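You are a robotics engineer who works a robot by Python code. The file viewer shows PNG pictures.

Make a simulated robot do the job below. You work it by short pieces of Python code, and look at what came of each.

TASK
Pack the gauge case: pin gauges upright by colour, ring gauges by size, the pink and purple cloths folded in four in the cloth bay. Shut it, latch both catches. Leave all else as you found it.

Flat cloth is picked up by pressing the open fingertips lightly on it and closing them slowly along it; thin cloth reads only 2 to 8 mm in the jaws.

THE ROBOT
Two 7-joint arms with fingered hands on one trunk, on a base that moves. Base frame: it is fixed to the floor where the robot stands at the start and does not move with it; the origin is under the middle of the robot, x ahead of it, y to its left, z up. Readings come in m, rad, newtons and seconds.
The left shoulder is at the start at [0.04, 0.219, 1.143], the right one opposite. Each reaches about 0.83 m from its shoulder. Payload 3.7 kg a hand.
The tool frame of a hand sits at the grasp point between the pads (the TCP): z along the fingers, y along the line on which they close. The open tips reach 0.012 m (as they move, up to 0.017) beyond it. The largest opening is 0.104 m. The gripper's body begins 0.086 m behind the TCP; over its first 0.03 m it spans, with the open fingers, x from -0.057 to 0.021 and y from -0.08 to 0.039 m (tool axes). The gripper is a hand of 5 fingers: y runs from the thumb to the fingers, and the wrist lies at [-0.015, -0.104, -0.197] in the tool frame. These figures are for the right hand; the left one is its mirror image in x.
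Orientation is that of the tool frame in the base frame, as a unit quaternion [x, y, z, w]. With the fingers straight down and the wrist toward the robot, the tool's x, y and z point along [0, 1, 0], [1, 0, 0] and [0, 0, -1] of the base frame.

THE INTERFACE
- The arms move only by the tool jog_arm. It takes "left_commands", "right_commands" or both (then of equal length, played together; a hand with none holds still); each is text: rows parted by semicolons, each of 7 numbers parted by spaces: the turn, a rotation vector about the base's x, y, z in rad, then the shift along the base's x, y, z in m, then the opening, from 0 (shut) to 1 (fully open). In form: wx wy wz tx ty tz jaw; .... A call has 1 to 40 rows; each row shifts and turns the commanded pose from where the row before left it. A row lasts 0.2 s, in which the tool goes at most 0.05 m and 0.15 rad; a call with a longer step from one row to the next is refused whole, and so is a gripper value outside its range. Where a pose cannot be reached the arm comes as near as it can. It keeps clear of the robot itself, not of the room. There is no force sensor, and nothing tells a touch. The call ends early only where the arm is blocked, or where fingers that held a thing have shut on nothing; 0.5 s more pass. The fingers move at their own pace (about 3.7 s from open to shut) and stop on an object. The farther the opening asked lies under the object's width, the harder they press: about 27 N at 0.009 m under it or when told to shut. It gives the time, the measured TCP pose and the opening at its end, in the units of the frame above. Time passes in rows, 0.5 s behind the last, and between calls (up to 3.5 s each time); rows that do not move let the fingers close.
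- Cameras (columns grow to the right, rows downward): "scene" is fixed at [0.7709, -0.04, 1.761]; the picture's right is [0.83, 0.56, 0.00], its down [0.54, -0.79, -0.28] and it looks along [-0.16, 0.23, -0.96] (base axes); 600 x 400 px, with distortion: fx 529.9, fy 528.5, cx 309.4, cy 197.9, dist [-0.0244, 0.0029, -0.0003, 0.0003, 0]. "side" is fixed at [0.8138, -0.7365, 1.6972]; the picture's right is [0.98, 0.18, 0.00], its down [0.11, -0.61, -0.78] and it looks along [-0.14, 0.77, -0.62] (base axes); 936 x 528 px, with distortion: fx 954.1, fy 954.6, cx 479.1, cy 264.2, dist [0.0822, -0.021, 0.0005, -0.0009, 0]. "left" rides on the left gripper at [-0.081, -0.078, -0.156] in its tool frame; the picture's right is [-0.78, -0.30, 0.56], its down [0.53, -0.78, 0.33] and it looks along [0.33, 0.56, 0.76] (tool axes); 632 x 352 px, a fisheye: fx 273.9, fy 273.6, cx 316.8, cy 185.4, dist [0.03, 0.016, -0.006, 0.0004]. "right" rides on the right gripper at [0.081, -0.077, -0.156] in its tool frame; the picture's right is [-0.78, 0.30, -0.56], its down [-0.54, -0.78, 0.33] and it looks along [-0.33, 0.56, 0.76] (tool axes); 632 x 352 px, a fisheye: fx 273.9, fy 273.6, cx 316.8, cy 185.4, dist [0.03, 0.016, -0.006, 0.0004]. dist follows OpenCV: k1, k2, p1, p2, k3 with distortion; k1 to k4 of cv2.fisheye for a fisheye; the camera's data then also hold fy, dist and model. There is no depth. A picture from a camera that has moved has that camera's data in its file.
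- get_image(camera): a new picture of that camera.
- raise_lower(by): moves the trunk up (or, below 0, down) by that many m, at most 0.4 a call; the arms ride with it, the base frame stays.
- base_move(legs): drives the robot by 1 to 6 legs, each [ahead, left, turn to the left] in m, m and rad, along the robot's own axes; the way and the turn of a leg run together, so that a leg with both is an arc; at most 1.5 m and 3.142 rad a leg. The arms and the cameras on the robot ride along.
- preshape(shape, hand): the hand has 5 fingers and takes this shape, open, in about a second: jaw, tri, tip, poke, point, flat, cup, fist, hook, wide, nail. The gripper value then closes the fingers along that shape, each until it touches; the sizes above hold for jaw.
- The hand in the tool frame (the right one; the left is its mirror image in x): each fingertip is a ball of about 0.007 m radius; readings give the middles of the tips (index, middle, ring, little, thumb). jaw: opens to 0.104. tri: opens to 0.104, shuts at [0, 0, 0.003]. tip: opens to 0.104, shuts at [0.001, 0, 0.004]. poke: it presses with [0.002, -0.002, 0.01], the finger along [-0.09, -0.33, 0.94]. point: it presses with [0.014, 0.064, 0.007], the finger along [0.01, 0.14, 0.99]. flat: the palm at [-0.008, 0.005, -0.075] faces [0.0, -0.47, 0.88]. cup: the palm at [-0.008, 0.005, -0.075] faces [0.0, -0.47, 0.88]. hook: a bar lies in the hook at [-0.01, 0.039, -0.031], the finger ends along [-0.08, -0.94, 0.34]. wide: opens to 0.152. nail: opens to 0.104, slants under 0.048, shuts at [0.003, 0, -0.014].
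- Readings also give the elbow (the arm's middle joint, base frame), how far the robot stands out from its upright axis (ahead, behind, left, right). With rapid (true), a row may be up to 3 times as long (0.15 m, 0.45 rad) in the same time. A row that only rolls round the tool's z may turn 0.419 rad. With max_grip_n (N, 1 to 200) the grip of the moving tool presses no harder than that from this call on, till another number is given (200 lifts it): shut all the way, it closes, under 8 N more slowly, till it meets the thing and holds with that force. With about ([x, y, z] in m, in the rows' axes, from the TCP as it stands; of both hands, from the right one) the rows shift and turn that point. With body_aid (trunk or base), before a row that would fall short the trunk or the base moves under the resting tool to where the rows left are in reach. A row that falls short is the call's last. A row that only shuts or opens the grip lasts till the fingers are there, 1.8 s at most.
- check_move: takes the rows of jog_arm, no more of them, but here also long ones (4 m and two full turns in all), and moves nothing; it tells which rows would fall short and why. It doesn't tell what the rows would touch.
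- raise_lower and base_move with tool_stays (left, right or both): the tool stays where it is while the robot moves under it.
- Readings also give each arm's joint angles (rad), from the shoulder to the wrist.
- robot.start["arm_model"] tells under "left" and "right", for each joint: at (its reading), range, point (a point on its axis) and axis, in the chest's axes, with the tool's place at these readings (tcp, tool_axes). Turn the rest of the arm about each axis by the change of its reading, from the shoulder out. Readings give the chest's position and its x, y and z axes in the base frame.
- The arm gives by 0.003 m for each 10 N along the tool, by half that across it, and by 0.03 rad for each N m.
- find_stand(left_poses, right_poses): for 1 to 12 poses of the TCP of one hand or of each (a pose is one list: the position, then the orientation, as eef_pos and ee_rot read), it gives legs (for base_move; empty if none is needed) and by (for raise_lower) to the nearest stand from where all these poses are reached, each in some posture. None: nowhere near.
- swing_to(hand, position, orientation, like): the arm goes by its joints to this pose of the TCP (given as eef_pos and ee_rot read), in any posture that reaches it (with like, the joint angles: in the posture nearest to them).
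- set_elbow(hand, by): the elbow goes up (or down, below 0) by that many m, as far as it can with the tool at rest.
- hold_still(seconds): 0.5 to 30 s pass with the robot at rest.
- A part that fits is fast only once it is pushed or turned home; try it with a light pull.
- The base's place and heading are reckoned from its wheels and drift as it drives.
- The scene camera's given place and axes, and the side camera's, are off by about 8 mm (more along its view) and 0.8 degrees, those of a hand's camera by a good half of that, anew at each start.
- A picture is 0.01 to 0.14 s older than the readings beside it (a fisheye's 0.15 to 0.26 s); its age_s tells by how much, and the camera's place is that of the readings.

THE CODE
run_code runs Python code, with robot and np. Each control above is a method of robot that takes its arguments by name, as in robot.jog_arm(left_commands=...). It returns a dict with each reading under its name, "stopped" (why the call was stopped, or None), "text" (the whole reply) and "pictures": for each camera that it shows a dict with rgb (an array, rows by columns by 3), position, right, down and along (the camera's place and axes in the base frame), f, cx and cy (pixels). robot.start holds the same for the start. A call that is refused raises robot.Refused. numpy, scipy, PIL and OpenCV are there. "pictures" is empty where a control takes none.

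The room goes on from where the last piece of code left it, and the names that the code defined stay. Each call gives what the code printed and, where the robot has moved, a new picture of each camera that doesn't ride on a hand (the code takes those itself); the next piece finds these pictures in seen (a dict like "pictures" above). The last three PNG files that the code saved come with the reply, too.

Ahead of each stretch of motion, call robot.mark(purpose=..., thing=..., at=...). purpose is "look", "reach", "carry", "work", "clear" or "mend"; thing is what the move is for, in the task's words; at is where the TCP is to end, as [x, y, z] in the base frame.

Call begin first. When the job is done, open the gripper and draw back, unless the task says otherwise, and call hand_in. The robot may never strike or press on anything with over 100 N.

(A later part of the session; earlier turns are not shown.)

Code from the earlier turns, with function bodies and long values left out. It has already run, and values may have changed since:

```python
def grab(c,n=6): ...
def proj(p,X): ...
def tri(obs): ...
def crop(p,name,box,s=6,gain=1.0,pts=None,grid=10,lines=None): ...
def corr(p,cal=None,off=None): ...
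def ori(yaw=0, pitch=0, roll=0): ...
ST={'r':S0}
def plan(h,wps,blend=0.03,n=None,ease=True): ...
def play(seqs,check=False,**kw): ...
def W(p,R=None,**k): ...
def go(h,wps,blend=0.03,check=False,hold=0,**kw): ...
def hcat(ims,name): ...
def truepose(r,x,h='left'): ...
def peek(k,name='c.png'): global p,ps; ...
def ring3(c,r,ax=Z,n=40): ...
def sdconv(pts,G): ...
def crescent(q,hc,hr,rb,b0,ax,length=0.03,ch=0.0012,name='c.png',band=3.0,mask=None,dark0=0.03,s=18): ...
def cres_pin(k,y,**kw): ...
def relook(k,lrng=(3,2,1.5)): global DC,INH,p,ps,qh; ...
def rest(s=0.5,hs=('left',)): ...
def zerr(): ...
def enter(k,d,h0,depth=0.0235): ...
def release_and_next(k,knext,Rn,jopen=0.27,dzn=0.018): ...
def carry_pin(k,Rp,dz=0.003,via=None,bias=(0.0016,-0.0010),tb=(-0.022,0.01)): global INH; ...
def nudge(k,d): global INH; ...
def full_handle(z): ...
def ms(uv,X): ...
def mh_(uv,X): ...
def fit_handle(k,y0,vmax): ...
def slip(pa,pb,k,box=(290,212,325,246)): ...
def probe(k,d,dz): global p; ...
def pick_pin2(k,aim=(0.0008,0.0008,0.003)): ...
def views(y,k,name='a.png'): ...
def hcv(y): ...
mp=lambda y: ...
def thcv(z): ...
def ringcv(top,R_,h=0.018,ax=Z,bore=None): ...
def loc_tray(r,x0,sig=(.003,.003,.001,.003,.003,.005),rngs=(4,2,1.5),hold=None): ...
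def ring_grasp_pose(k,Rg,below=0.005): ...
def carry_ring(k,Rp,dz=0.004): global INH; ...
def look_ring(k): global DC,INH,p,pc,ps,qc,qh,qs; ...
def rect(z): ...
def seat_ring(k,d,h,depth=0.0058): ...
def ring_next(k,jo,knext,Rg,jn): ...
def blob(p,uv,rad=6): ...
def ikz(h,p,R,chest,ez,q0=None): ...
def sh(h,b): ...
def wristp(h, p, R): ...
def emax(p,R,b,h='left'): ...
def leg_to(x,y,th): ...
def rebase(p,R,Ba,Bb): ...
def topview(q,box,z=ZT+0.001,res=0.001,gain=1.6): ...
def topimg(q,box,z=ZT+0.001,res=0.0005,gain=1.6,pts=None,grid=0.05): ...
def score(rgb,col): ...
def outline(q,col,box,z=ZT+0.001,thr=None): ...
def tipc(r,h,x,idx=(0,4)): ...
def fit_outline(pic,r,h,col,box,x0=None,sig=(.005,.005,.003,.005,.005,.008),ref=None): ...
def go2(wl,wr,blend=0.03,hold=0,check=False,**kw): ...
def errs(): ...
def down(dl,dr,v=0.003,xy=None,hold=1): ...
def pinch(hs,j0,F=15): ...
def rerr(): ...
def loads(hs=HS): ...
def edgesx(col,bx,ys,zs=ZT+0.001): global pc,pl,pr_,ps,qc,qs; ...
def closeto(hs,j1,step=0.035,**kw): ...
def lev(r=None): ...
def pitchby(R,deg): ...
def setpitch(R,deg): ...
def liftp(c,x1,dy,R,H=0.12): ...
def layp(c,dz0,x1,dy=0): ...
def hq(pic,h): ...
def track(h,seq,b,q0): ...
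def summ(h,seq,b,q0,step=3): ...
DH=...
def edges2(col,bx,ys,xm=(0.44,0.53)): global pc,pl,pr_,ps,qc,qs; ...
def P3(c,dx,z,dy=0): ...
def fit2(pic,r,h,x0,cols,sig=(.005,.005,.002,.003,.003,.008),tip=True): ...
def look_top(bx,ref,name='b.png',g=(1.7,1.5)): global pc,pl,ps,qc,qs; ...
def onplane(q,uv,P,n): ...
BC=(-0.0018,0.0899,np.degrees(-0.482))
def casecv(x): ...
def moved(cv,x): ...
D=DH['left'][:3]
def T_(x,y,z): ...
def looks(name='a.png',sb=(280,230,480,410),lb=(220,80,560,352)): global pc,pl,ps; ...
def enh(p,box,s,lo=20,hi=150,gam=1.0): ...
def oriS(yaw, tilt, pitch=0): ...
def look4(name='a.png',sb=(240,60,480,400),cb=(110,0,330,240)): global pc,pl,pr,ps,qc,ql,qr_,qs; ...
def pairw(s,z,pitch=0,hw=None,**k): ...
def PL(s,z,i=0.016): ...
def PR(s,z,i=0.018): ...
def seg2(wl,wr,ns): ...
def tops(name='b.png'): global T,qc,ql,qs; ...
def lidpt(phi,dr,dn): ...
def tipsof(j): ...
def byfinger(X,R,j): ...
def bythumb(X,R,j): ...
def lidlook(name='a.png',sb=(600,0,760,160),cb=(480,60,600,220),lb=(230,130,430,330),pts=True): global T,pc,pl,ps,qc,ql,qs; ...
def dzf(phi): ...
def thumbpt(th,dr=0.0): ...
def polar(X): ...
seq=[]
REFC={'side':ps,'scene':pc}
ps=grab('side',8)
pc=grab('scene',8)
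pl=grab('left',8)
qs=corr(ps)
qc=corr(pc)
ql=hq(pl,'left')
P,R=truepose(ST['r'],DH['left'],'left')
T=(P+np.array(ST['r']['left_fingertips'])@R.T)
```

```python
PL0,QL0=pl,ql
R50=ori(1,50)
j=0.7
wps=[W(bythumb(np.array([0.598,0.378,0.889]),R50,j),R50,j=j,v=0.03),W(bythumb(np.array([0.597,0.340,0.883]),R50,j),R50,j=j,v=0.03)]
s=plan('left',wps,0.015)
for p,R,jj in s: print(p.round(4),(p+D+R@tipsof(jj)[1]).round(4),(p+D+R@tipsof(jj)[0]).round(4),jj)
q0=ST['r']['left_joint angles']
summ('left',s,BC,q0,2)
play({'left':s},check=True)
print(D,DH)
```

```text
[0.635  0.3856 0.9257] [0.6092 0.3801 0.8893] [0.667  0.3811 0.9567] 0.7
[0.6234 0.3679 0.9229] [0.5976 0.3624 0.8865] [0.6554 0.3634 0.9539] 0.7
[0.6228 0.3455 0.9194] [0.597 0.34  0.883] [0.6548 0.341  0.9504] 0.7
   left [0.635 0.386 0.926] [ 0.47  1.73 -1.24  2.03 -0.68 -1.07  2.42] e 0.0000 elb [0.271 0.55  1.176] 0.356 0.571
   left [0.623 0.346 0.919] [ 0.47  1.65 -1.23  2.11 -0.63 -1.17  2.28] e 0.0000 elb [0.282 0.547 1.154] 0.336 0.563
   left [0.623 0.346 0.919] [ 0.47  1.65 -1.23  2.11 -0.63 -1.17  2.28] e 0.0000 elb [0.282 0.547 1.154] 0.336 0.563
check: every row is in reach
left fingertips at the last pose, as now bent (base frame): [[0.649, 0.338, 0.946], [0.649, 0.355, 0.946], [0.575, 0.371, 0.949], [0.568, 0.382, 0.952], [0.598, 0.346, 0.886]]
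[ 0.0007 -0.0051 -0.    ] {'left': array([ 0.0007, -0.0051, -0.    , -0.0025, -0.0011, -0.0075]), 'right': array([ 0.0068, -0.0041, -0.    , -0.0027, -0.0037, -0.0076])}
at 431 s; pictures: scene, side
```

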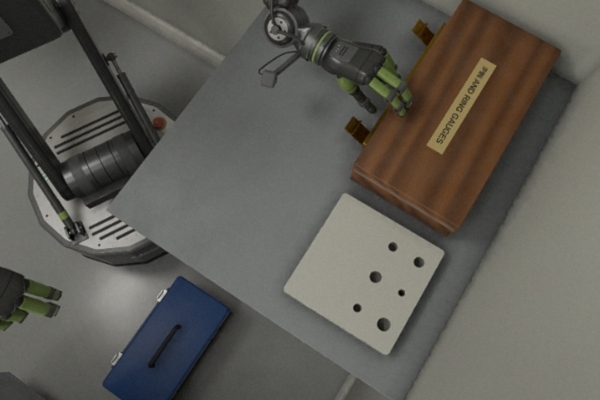

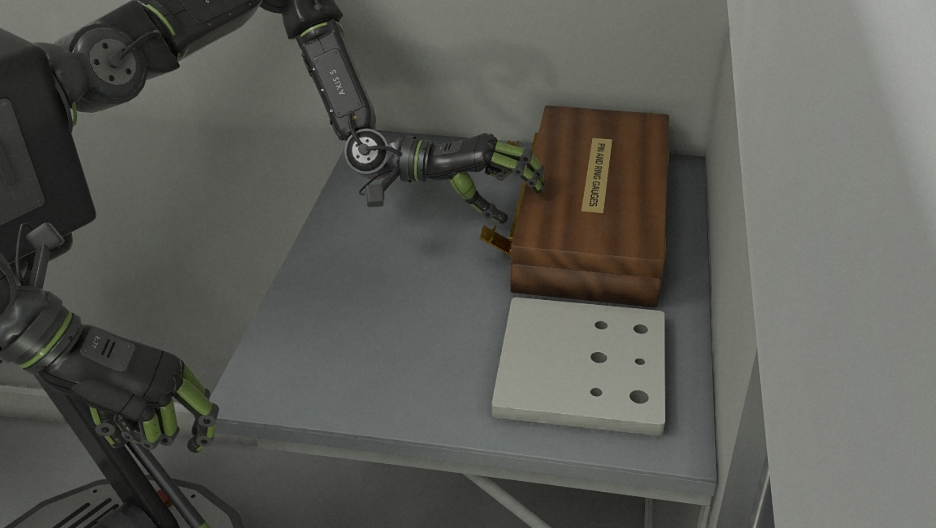

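```python
wps=[W(bythumb(np.array([0.598,0.378,0.889]),R50,j),R50,j=j,v=0.022),W(bythumb(np.array([0.598,0.339,0.883]),R50,j),R50,j=j,v=0.022)]
robot.mark(purpose='reach',thing='right catch of the gauge case',at=[float(x) for x in wps[-1]['p']])
r=go('left',wps,0.015)
print(r['left_joint angles'],[jj['range'] for jj in robot.start['arm_model']['left']['joints']] if 'joints' in robot.start['arm_model']['left'] else robot.start['arm_model']['left'].keys())
lidlook('a.png',sb=(440,190,540,290),cb=(310,80,410,180),lb=(290,210,430,350))
```

```text
t 432.8 stop None base [-0.0018, 0.0899, -0.482]
 left [0.623  0.3458 0.9202] w 0.0721 elbow [0.285, 0.5451, 1.159] err [-0.8  1.3  0.8] 0.003
[0.464, 1.665, -1.234, 2.122, -0.651, -1.192, 2.295] dict_keys(['at', 'range', 'point', 'axis', 'slides', 'tcp', 'tool_axes'])
tips [[0.6543, 0.3321, 0.9506], [0.6546, 0.3484, 0.9514], [0.5979, 0.3394, 0.8843]]
at 433 s; pictures: scene, side
```

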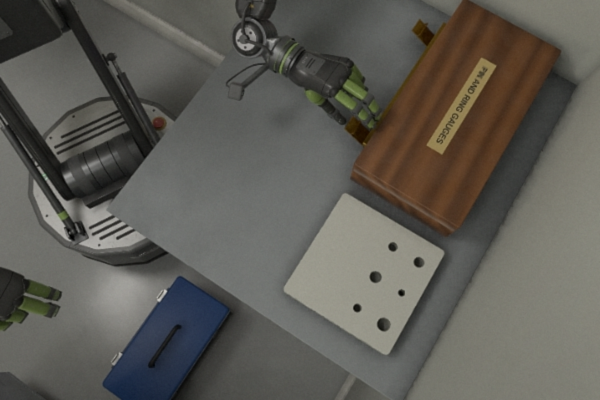

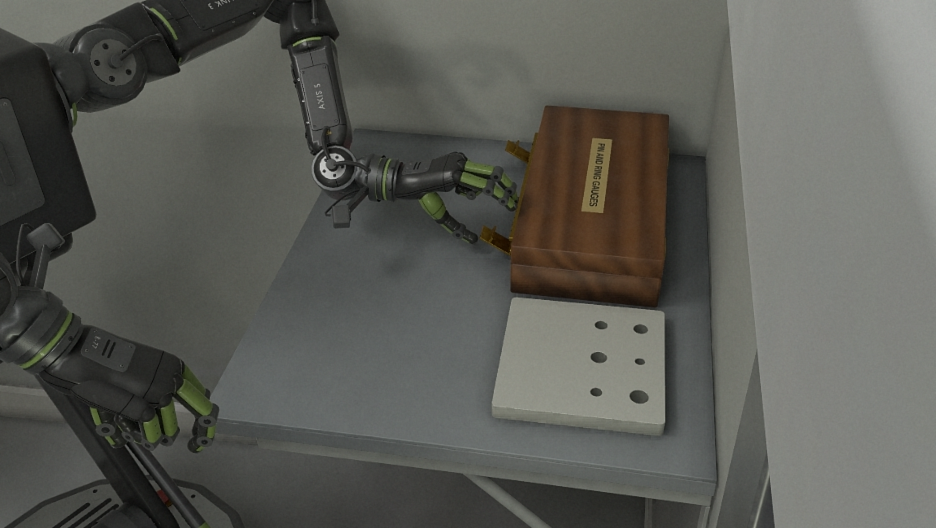

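```python
print(robot.start['arm_model']['left']['range'])
PL1,QL1=pl,ql
a=crop(pl,None,(290,220,420,350),s=7,gain=1.8,pts=proj(ql,T))
b=crop(PL0,None,(340,200,470,330),s=7,gain=1.8)
hcat([a,b],'a.png')
a=crop(ps,None,(450,200,530,280),s=11,gain=1.9,pts=proj(qs,T)); b=crop(pc,None,(320,90,400,170),s=11,gain=1.9,pts=proj(qc,T)); hcat([a,b],'b.png')
```

```text
[[-1.15192, 2.96706], [-0.40143, 2.56563], [-2.56563, 2.56563], [0.03491, 2.51327], [-2.86234, 2.86234], [-2.00713, 2.00713], [-3.00197, 3.00197]]
at 433 s; pictures: a.png, b.png
```

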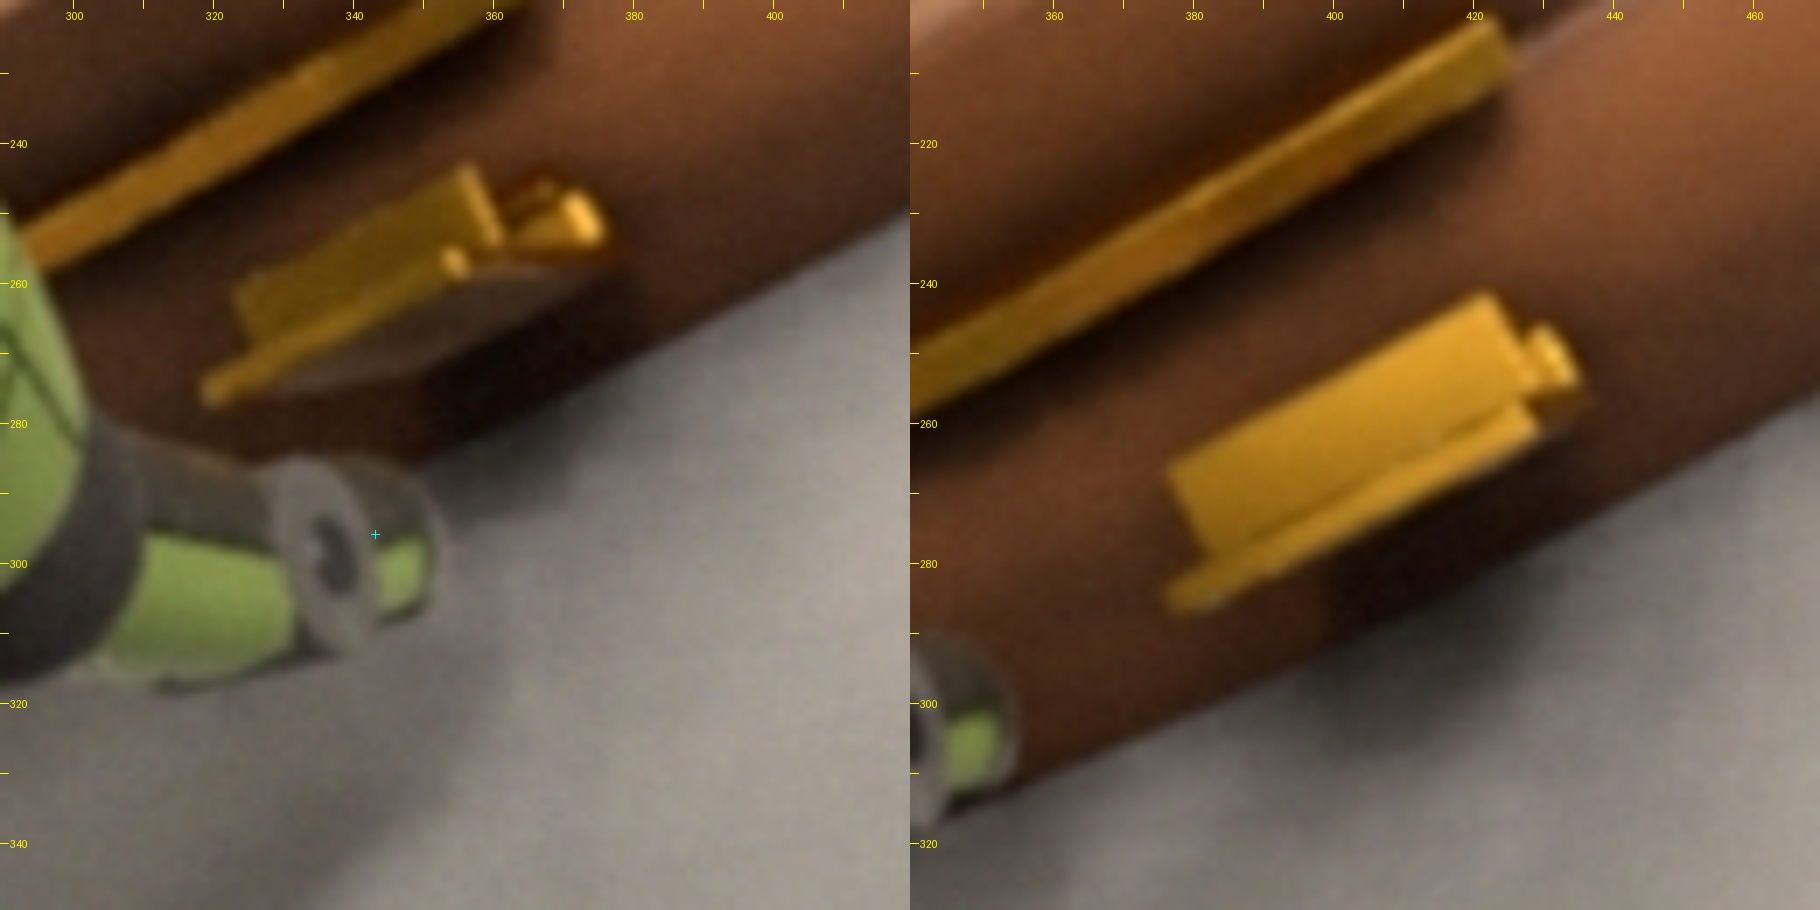

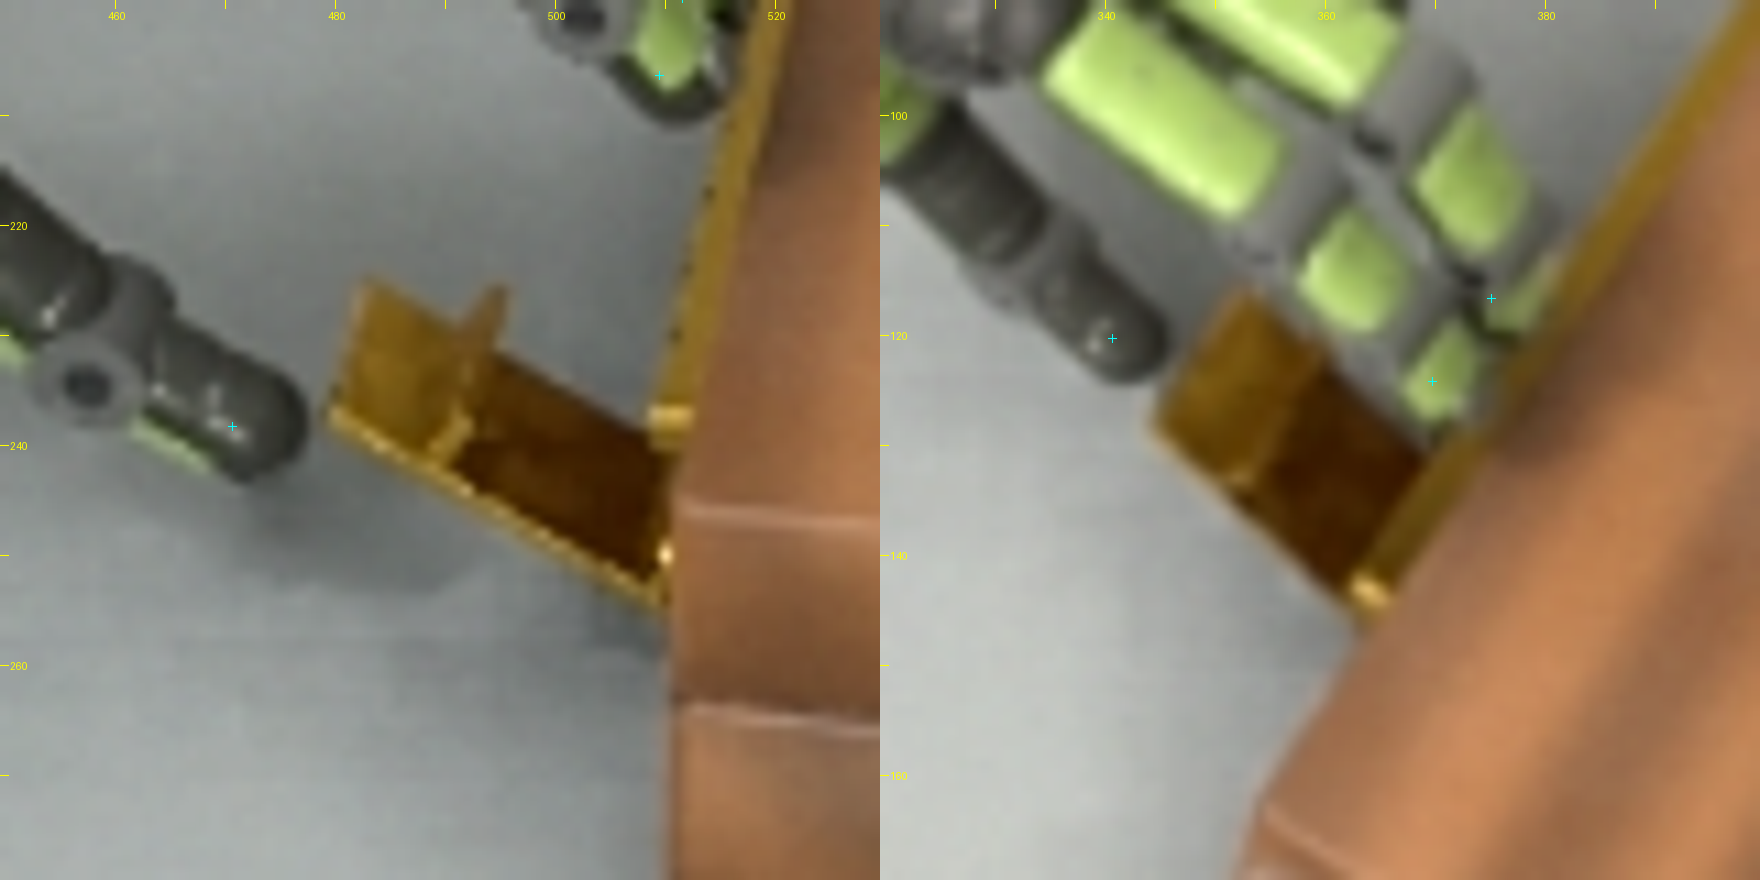

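```python
print('tip R',tri([(QL1,(354,257)),(QL0,(427,259.5))]),tri([(QL1,(354,257)),(qs,(479.5,237)),(qc,(344.3,128))]))
print('tip L',tri([(QL1,(319.3,275)),(QL0,(377.5,284.5))]),tri([(QL1,(319.3,275)),(qs,(483,225)),(qc,(352.5,115.8))]))
print('rib R',tri([(QL1,(356,243.5)),(QL0,(421.5,242))]),tri([(QL1,(356,243.5)),(qs,(492,237))]))
print('piv R',tri([(QL1,(373,250.5)),(QL0,(431,250))]),tri([(QL1,(373,250.5)),(qs,(510,250))]))
print('thumb',tri([(QL1,(342.5,296)),(qs,(471.7,238)),(qc,(341.5,120.3))]))
print('lip R',tri([(QL0,(422,203)),(qs,(508.7,237)),(qc,(362.5,142.5))]))
```

```text
tip R (array([0.6138, 0.3243, 0.8981]), [array([-0.1,  1. ]), array([ 0. , -1.2])]) (array([0.6138, 0.3242, 0.899 ]), [array([-0.7, -0.2]), array([0.1, 0.3]), array([-0.1, -0. ])])
tip L (array([0.6151, 0.3546, 0.8976]), [array([-0.2,  1. ]), array([ 0.2, -1.2])]) (array([0.6133, 0.3527, 0.8992]), [array([-0. , -0.5]), array([-0.1,  0.4]), array([ 0.1, -0.3])])
rib R (array([0.6333, 0.3248, 0.8991]), [array([0. , 0.8]), array([-0., -1.])]) (array([0.6313, 0.3241, 0.9009]), [array([-0.9, -0.3]), array([-0.1,  0.5])])
piv R (array([0.6602, 0.3261, 0.8772]), [array([-0. ,  0.5]), array([-0. , -0.6])]) (array([0.6566, 0.3254, 0.88  ]), [array([-1.3, -0.5]), array([-0.2,  0.8])])
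thumb (array([0.5991, 0.3405, 0.8839]), [array([-0.2, -0.1]), array([-0.1,  0.1]), array([ 0., -0.])])
lip R (array([0.6565, 0.3145, 0.9112]), [array([ 0.1, -0.4]), array([0. , 0.4]), array([ 0.1, -0.3])])
at 433 s; pictures: none, as the robot has not moved
```

```python
def arcpt(piv,th,r=0.040,o=0.0155):
    t=np.radians(th); return np.array([piv[0]-r*np.cos(t)-o*np.sin(t),piv[1],piv[2]+r*np.sin(t)-o*np.cos(t)])
PVR=np.array([0.659,0.338,0.880])
j=0.7
pts=[(np.array([0.614,0.338,0.8835]),50),(arcpt(PVR,36),47),(arcpt(PVR,46),41),(arcpt(PVR,57),32),(arcpt(PVR,68),23)]
wps=[W(bythumb(X,ori(1,p),j),ori(1,p),j=j,v=0.012,w=0.07) for X,p in pts]
s=plan('left',wps,0.003)
for p,R,jj in s: print(p.round(4),(p+D+R@tipsof(jj)[1]).round(4),(p+D+R@tipsof(jj)[0]).round(4),jj)
summ('left',s,BC,ST['r']['left_joint angles'],3)
E0=errs(); RE0=rerr()
robot.mark(purpose='work',thing='right catch of the gauge case',at=[float(x) for x in s[-1][0]])
r=play({'left':s},max_grip_n=40)
loads(['left'])
lidlook('b.png',sb=(460,180,560,280),cb=(330,80,430,180),lb=(280,200,430,350))
hcat([crop(ps,None,(460,180,560,280),s=6.5,gain=1.8,pts=proj(qs,T)),crop(pc,None,(330,80,430,180),s=6.5,gain=1.8,pts=proj(qc,T)),crop(pl,None,(280,190,430,340),s=4.3,gain=1.8,pts=proj(ql,T))],'b.png')
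```

```text
[0.6292 0.3442 0.9195] [0.6034 0.3387 0.8832] [0.6612 0.3397 0.9505] 0.7
[0.6398 0.3436 0.9205] [0.6139 0.338  0.8842] [0.6718 0.3391 0.9515] 0.7
[0.646  0.3436 0.9263] [0.6179 0.338  0.8917] [0.6799 0.3391 0.9552] 0.7
[0.6495 0.3436 0.9286] [0.6193 0.338  0.8959] [0.6852 0.3391 0.9554] 0.7
[0.6531 0.3436 0.9301] [0.6209 0.338  0.8994] [0.6904 0.3392 0.9546] 0.7
[0.6565 0.3437 0.9308] [0.6225 0.338  0.9022] [0.6953 0.3393 0.953 ] 0.7
[0.66   0.3437 0.9314] [0.6243 0.338  0.905 ] [0.7001 0.3393 0.9512] 0.7
[0.6637 0.3437 0.9315] [0.6263 0.338  0.9075] [0.7049 0.3394 0.9488] 0.7
[0.6673 0.3437 0.9316] [0.6285 0.338  0.91  ] [0.7096 0.3394 0.9463] 0.7
[0.6691 0.3438 0.9316] [0.6296 0.338  0.9113] [0.7118 0.3394 0.9451] 0.7
   left [0.629 0.344 0.92 ] [ 0.48  1.64 -1.21  2.09 -0.62 -1.15  2.27] e 0.0000 elb [0.284 0.546 1.15 ] 0.341 0.561
   left [0.65  0.344 0.929] [ 0.54  1.67 -1.12  2.06 -0.38 -0.97  2.11] e 0.0000 elb [0.281 0.547 1.158] 0.348 0.559
   left [0.66  0.344 0.931] [ 0.58  1.67 -1.    2.01  0.02 -0.82  1.8 ] e 0.0000 elb [0.28  0.547 1.163] 0.36 0.555
   left [0.669 0.344 0.932] [ 0.61  1.64 -0.89  1.93  0.41 -0.79  1.45] e 0.0000 elb [0.286 0.544 1.155] 0.38 0.548
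   left [0.669 0.344 0.932] [ 0.61  1.64 -0.89  1.93  0.41 -0.79  1.45] e 0.0000 elb [0.286 0.544 1.155] 0.38 0.548
t 435.3 stop None base [-0.0018, 0.0899, -0.482]
 left [0.6681 0.3449 0.9321] w 0.0739 elbow [0.286, 0.544, 1.1659] err [-1.   1.1  0.5] 0.002
   left load mm [-0.1 -0.1 -0.4] tool rot mrad [ 0.7 -1.5 -1. ] tips [[-0.009, 0.0429, 0.0039], [0.0073, 0.0438, 0.0038], [-0.0011, -0.0441, 0.0031]]
tips [[0.7099, 0.3313, 0.9454], [0.7105, 0.3476, 0.9458], [0.6295, 0.3383, 0.9119]]
at 435 s; pictures: scene, side, b.png
```

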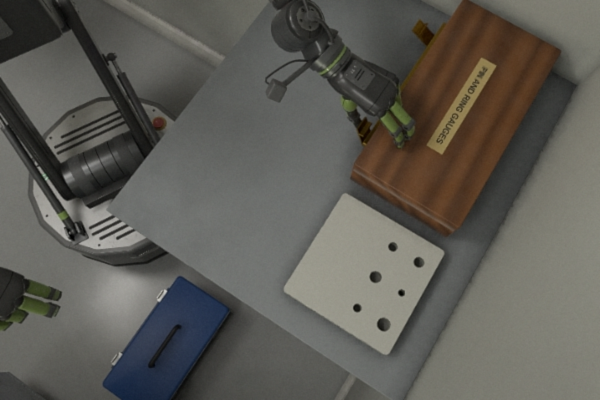

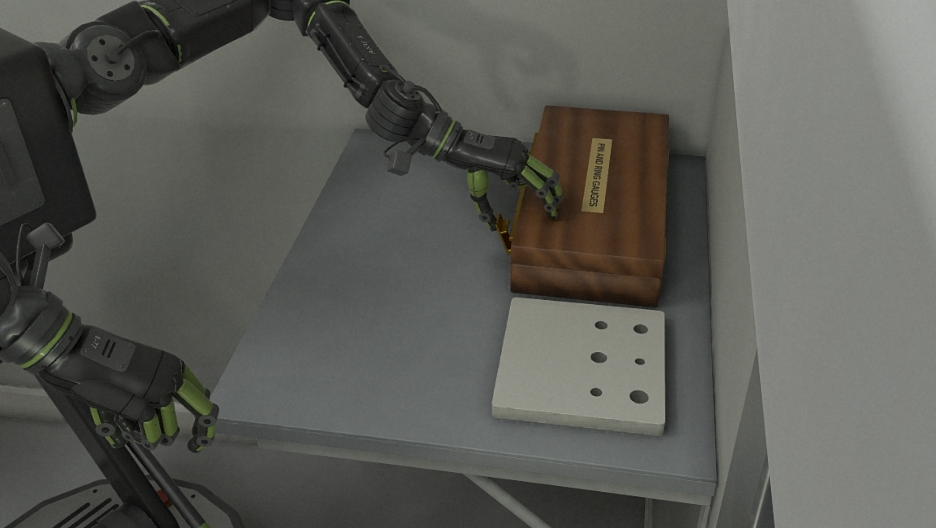

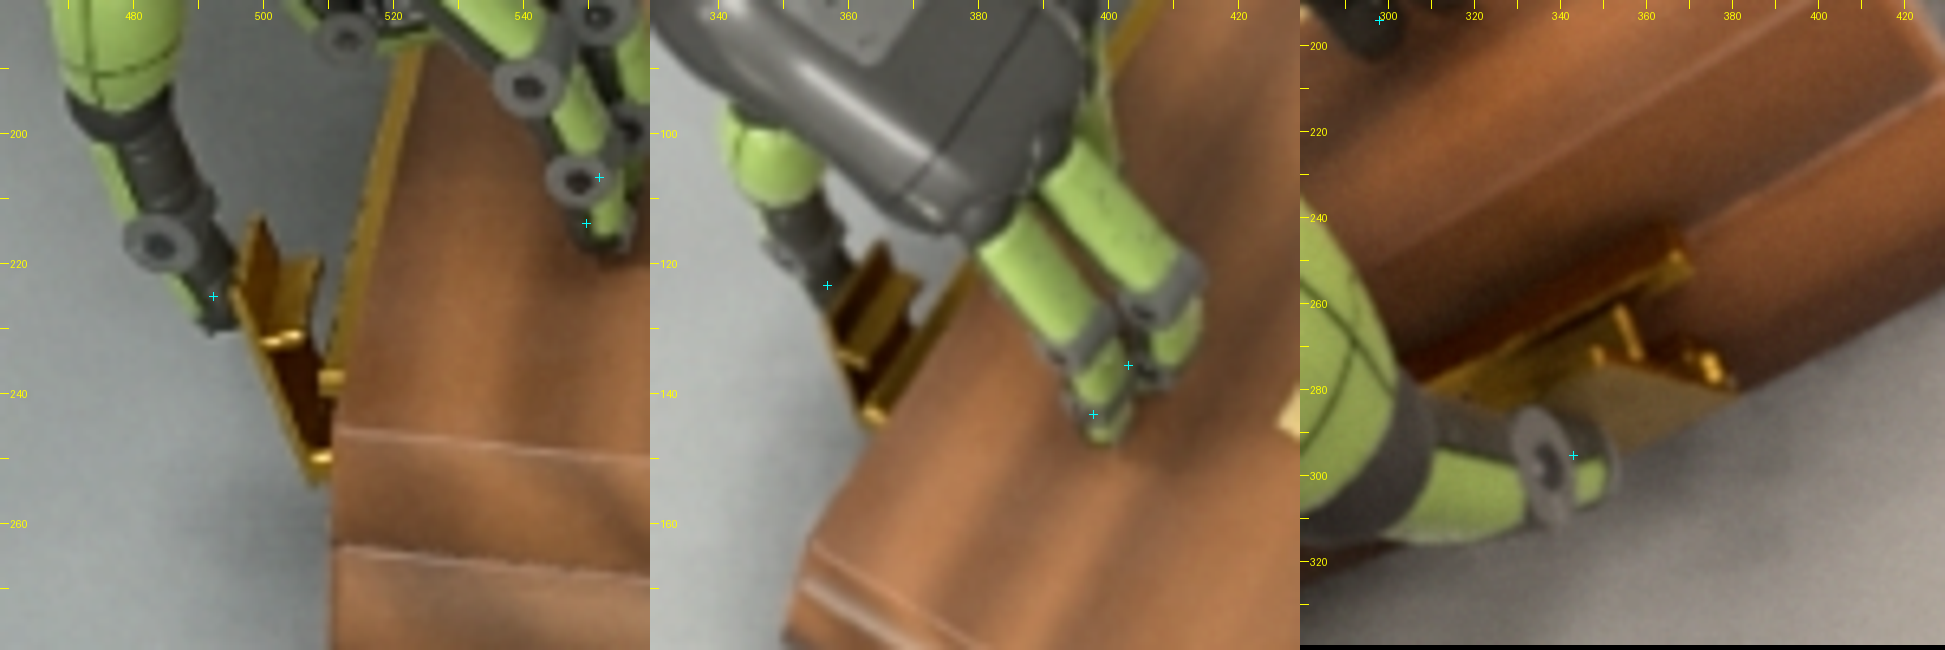

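```python
print('tip R',tri([(ql,(348.5,271.5)),(qs,(495.5,224.5)),(qc,(356,128))]))
print('rib R',tri([(ql,(353.5,261.5)),(qs,(505.5,231)),(qc,(362,135))]))
print('piv R',tri([(ql,(375,275)),(qs,(509,250))]))
print('lip R',tri([(ql,(366,243)),(qs,(508.7,237)),(qc,(362.5,142.5))]))
print('lid corner',tri([(ql,(414,186)),(qs,(510.7,245.5)),(qc,(354,162.5))]))
hcat([crop(pl,None,(250,130,450,330),s=5,gain=1.8,pts=proj(ql,T))],'a.png')
print(type(REFC), REFC.keys() if isinstance(REFC,dict) else len(REFC))
```

```text
tip R (array([0.6357, 0.3251, 0.9235]), [array([0.4, 0.3]), array([-0.4, -0.3]), array([0.4, 0.3])])
rib R (array([0.6495, 0.3249, 0.9138]), [array([ 1.1, -0.3]), array([-0.5, -0.1]), array([ 0.6, -0.2])])
piv R (array([0.6555, 0.3264, 0.8807]), [array([0.4, 0.2]), array([ 0.1, -0.2])])
lip R (array([0.6572, 0.3125, 0.9146]), [array([1.6, 0.7]), array([ 0.4, -0.7]), array([0.1, 0. ])])
lid corner (array([0.666 , 0.2674, 0.9315]), [array([-2.5, -1.2]), array([-0.4,  1.1]), array([-0.3, -0.2])])
<class 'dict'> dict_keys(['side', 'scene'])
at 435 s; pictures: a.png
```

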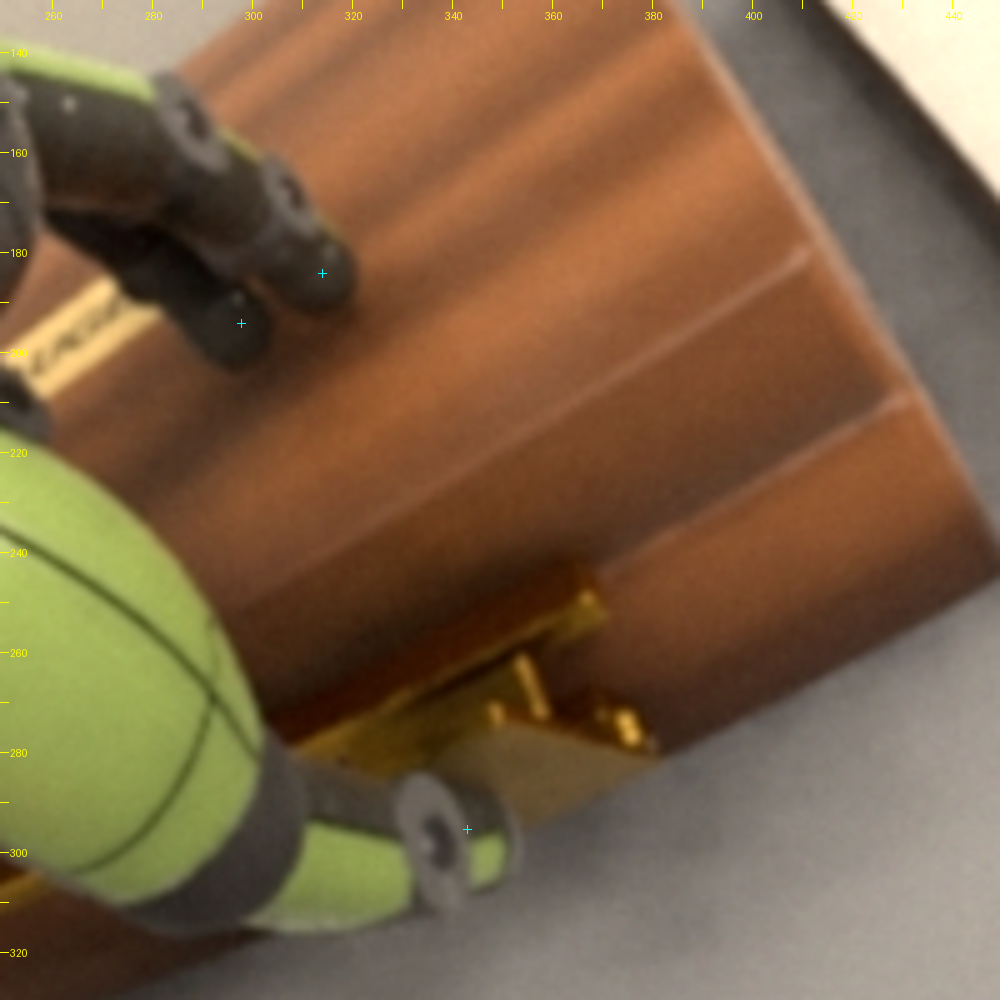

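```python
def twopose(Xt,zf,j,yaw=1):
    # thumb ball at Xt, finger balls at height zf
    f,t=tipsof(j); d=f-t
    from scipy.optimize import brentq
    p=brentq(lambda p:(ori(yaw,p)@d)[2]-(zf-Xt[2]),-10,60); R=ori(yaw,p)
    return bythumb(Xt,R,j),R,p
p1,R1,pp=twopose(np.array([0.6335,0.338,0.915]),0.941,0.7); print(p1,pp)
p2,R2,pp=twopose(np.array([0.636,0.338,0.9155]),0.9345,0.7); print(p2,pp)
s=plan('left',[W(p1,R1,v=0.008,w=0.06),W(p2,R2,v=0.003,w=0.04)],0.001)
for p,R,jj in s: print(p.round(4),(p+D+R@tipsof(jj)[1]).round(4),(p+D+R@tipsof(jj)[0]).round(4),jj)
robot.mark(purpose='work',thing='right catch of the gauge case',at=[float(x) for x in s[-1][0]])
r=play({'left':s},max_grip_n=60)
loads(['left'])
def catchlook(name,sb=(460,180,560,280),cb=(330,80,430,180),lb=(280,190,430,340)):
    global ps,pc,pl,qs,qc,ql,T
    ps=grab('side',6); pc=grab('scene',6); pl=grab('left',6); qs=corr(ps); qc=corr(pc); ql=hq(pl,'left')
    P,R=truepose(ST['r'],DH['left'],'left'); T=(P+np.array(ST['r']['left_fingertips'])@R.T)[[0,1,4]]; print('tips',T.round(4).tolist())
    hcat([crop(p,None,b,s=650/(b[3]-b[1]),gain=1.8,pts=proj(q,T)) for p,q,b in((ps,qs,sb),(pc,qc,cb),(pl,ql,lb))],name)
    print('case shift px',caseshift())
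import cv2
def shift1(a,b,box):
    A=a['rgb'].astype(np.float32).mean(2); B=b['rgb'].astype(np.float32).mean(2)
    x0,y0,x1,y1=box; t=A[y0:y1,x0:x1]; m=14; S=B[max(y0-m,0):y1+m,x0-m:x1+m]
    c=cv2.matchTemplate(S,t,cv2.TM_CCOEFF_NORMED); iy,ix=np.unravel_index(c.argmax(),c.shape)
    def sub(v,i): 
        return i if i in(0,len(v)-1) else i+0.5*(v[i-1]-v[i+1])/(v[i-1]-2*v[i]+v[i+1])
    return round(float(sub(c[iy],ix)-m),2),round(float(sub(c[:,ix],iy)-(y0-max(y0-m,0))),2),round(float(c.max()),2)
def caseshift(): return shift1(REFC['side'],ps,(578,135,615,216)),shift1(REFC['side'],ps,(640,250,675,300)),shift1(REFC['scene'],pc,(424,55,498,157))
catchlook('b.png')
```

```text
[0.6747 0.3438 0.9315] 17.66931375985126
[0.6784 0.3438 0.9286] 12.99915223812206
[0.6707 0.3438 0.9316] [0.6307 0.338  0.9123] [0.7137 0.3394 0.9439] 0.7
[0.6739 0.3438 0.9315] [0.633  0.338  0.9145] [0.7176 0.3395 0.9415] 0.7
[0.6759 0.3438 0.9305] [0.6343 0.338  0.9152] [0.7199 0.3395 0.9388] 0.7
[0.6775 0.3438 0.9292] [0.6354 0.338  0.9154] [0.7218 0.3395 0.9359] 0.7
[0.6784 0.3438 0.9286] [0.636  0.338  0.9155] [0.7227 0.3395 0.9345] 0.7
t 436.8 stop None base [-0.0019, 0.0899, -0.482]
 left [0.6767 0.3439 0.9366] w 0.0728 elbow [0.2997, 0.537, 1.1461] err [-1.7  0.1  8. ] 0.021
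   left load mm [-0.8 -1.2  7.2] tool rot mrad [-19.2   0.   -2.1] tips [[-0.009, 0.0429, 0.0039], [0.0093, 0.0417, 0.004], [-0.0011, -0.0441, 0.0031]]
tips [[0.72, 0.3303, 0.9434], [0.7187, 0.3486, 0.943], [0.6355, 0.3373, 0.9227]]
case shift px ((0.04, -0.02, 0.97), (-0.02, 0.01, 1.0), (0.07, 0.02, 0.96))
at 437 s; pictures: scene, side, b.png
```

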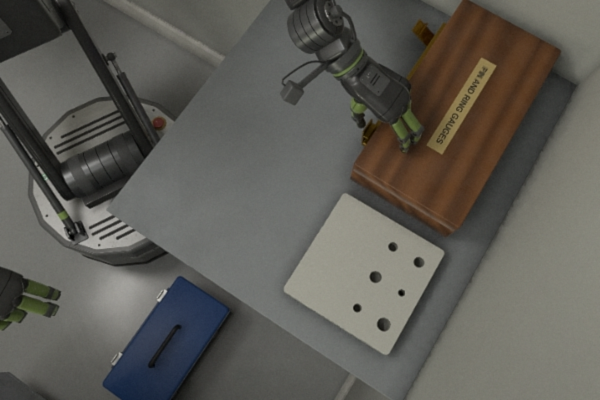

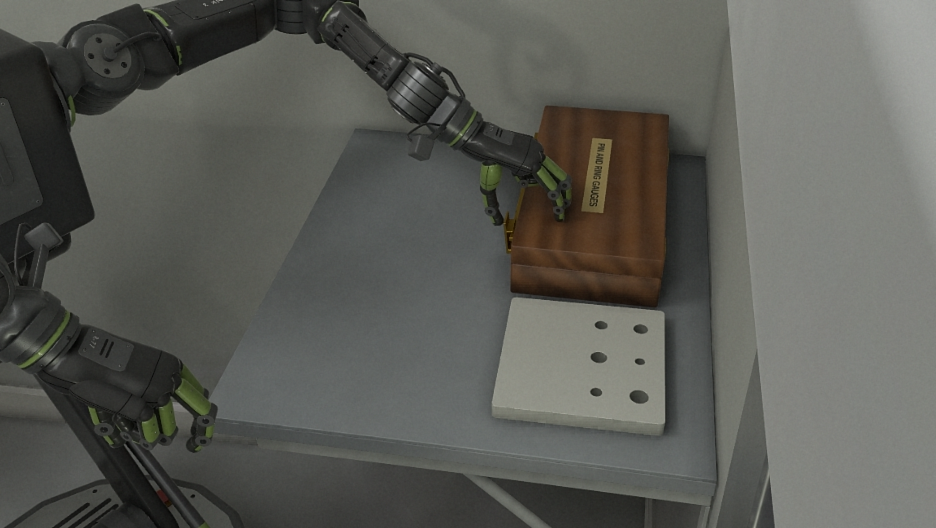

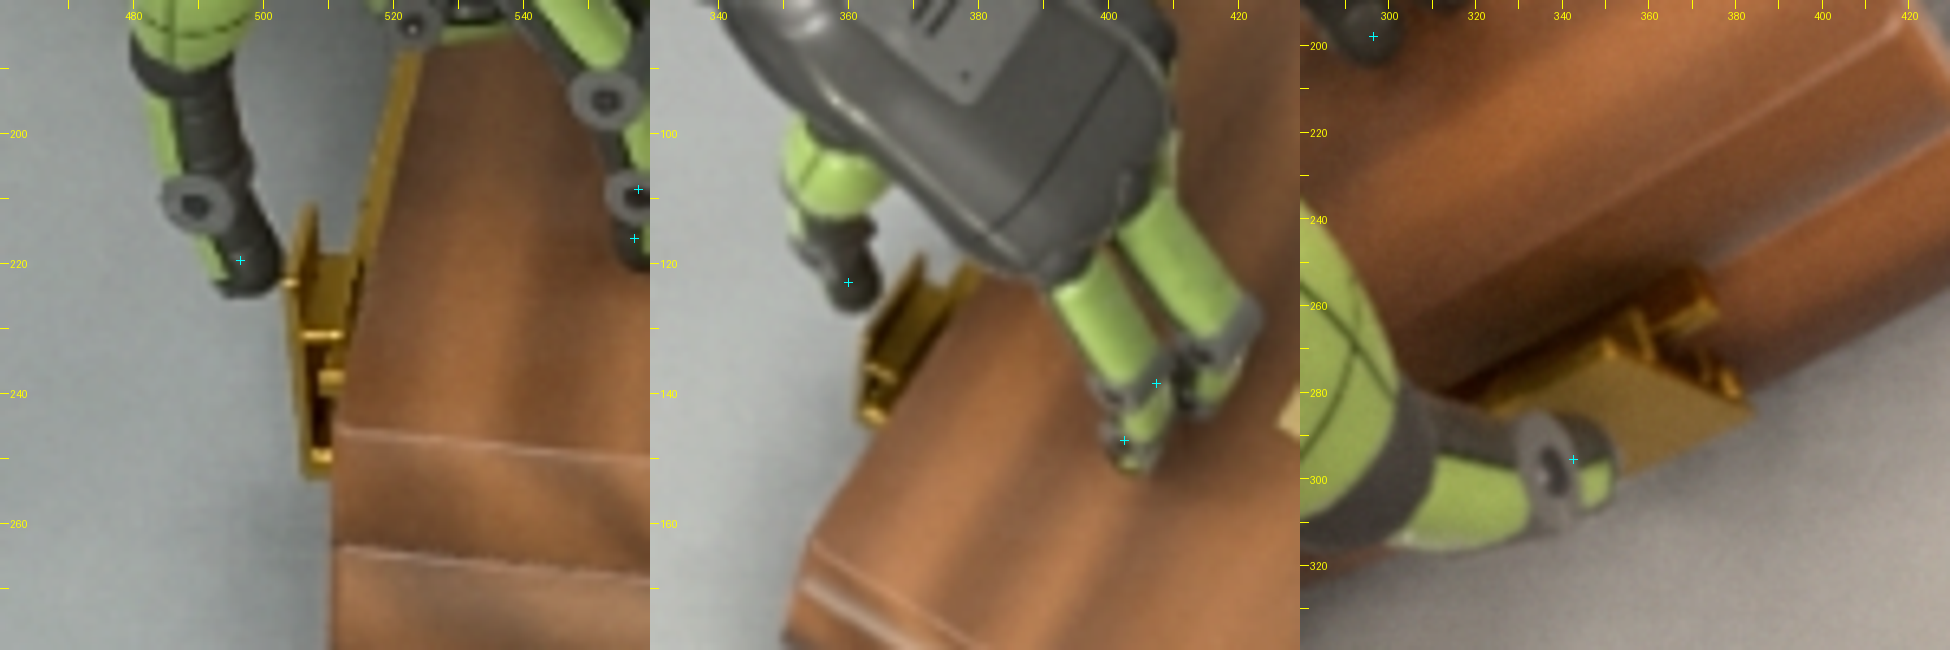

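```python
print('tip R',tri([(ql,(351,269.5)),(qs,(504,222.7)),(qc,(362,131))]))
print('rib R',tri([(ql,(356.5,261.5)),(qs,(511.7,231)),(qc,(367,138))]))
print('ribroot R',tri([(ql,(361,272)),(qs,(505,231)),(qc,(362,135.5))]))
print('piv R',tri([(ql,(377.5,277.5)),(qs,(509,249.5))]))
print('plate bottom',tri([(ql,(383.5,283)),(qs,(506.3,252.5))]))
ps=grab('side',12); pl=grab('left',12); pc=grab('scene',12)
hcat([crop(ps,None,(490,205,530,260),s=16,gain=2),crop(pl,None,(335,245,395,305),s=14.6,gain=2)],'a.png')
```

```text
tip R (array([0.6474, 0.3246, 0.9277]), [array([-0. , -0.2]), array([-0.5,  0. ]), array([0.3, 0.1])])
rib R (array([0.6589, 0.3247, 0.9147]), [array([ 0.7, -0.6]), array([-0.1,  0.2]), array([ 0.2, -0.5])])
ribroot R (array([0.6496, 0.3236, 0.9146]), [array([ 0.7, -0.3]), array([-0.1,  0. ]), array([ 0.2, -0.2])])
piv R (array([0.6558, 0.3256, 0.8824]), [array([0.6, 0.4]), array([ 0.3, -0.3])])
plate bottom (array([0.652 , 0.3243, 0.8773]), [array([0.2, 0.1]), array([ 0.1, -0.1])])
at 437 s; pictures: a.png
```

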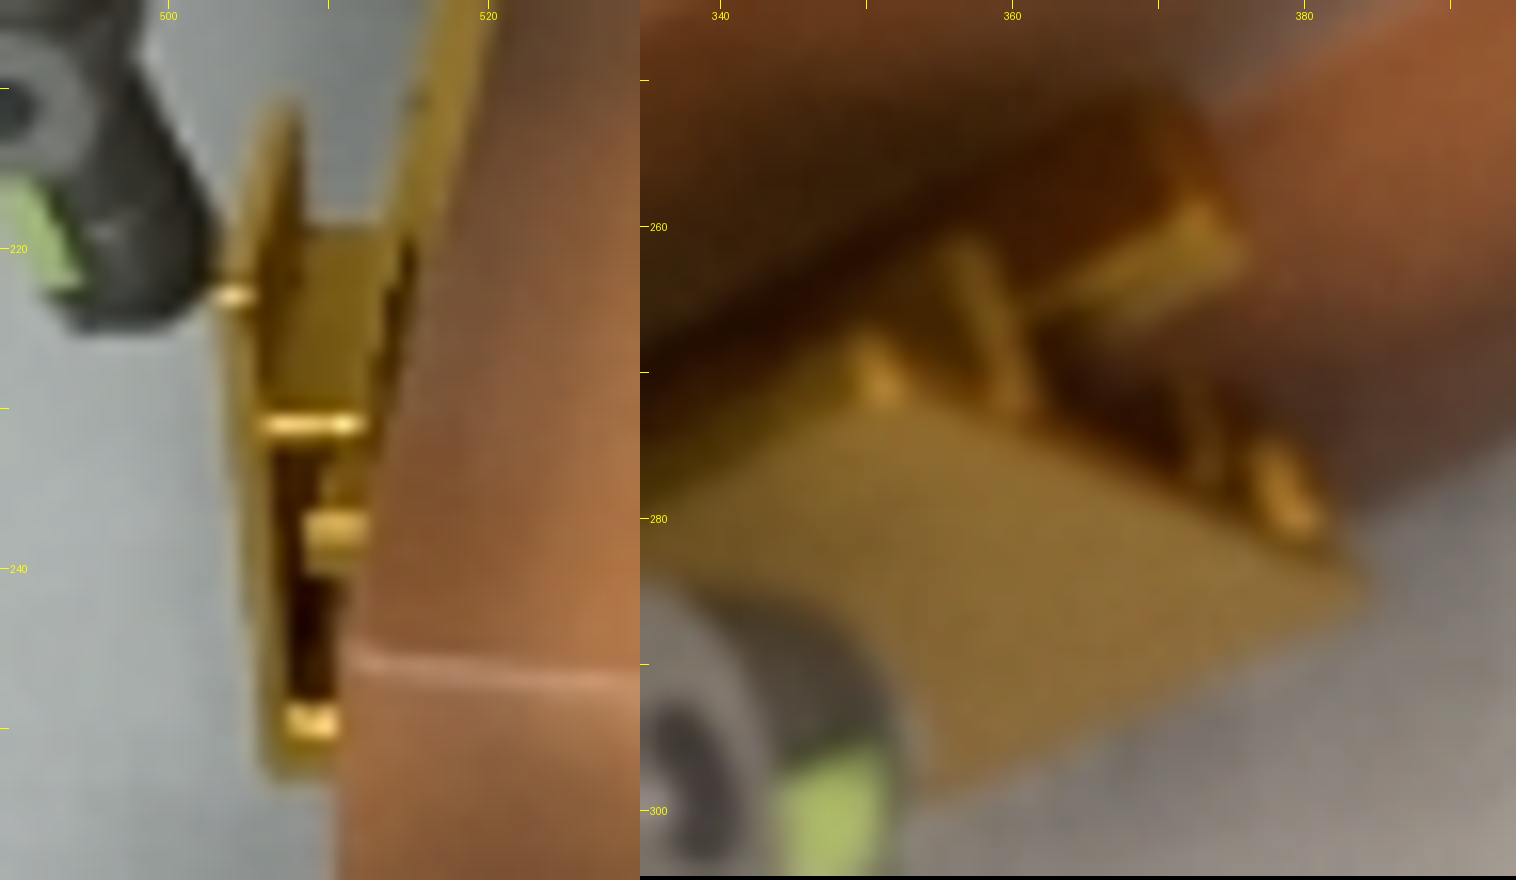

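```python
from scipy.optimize import brentq
def fpose(Xf,zt,j,yaw=1):
    f,t=tipsof(j); d=f-t
    p=brentq(lambda p:(ori(yaw,p)@d)[2]-(Xf[2]-zt),-10,60); R=ori(yaw,p)
    return byfinger(Xf,R,j),R,j
XF=np.array([0.7227,0.3395,0.9347])
s=[fpose(XF,zt,jj) for zt,jj in zip(np.linspace(0.915,0.9138,4),[0.667,0.633,0.6,0.567])]
s+=[s[-1]]
for p,R,jj in s: print(p.round(4),(p+D+R@tipsof(jj)[1]).round(4),(p+D+R@tipsof(jj)[0]).round(4),jj)
robot.mark(purpose='work',thing='right catch of the gauge case',at=[float(x) for x in s[-1][0]])
r=play({'left':s},max_grip_n=60)
loads(['left'])
catchlook('b.png')
hcat([crop(ps,None,(490,205,530,260),s=16,gain=2),crop(pl,None,(335,245,395,305),s=14.6,gain=2)],'a.png')
```

```text
[0.6801 0.3438 0.9284] [0.6396 0.3381 0.915 ] [0.7227 0.3395 0.9347] 0.667
[0.6819 0.3439 0.9282] [0.6434 0.3381 0.9146] [0.7227 0.3395 0.9347] 0.633
[0.6837 0.3439 0.928 ] [0.647  0.3382 0.9142] [0.7227 0.3395 0.9347] 0.6
[0.6855 0.3439 0.9278] [0.6507 0.3382 0.9138] [0.7227 0.3395 0.9347] 0.567
[0.6855 0.3439 0.9278] [0.6507 0.3382 0.9138] [0.7227 0.3395 0.9347] 0.567
t 438.5 stop None base [-0.0018, 0.0899, -0.482]
 left [0.6835 0.3431 0.9371] w 0.0503 elbow [0.2988, 0.537, 1.147] err [-2.  -0.8  9.3] 0.021
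   left load mm [-1.1 -2.1  8.5] tool rot mrad [-17.4  -5.7   4.2] tips [[-0.0077, 0.0315, 0.0038], [0.009, 0.0288, 0.0028], [-0.0008, -0.0357, 0.003]]
tips [[0.7154, 0.3305, 0.9433], [0.7124, 0.3472, 0.9433], [0.6512, 0.3371, 0.9231]]
case shift px ((4.69, 0.07, 0.8), (7.94, -0.64, 0.96), (3.34, 1.69, 0.9))
at 438 s; pictures: scene, side, b.png, a.png
```

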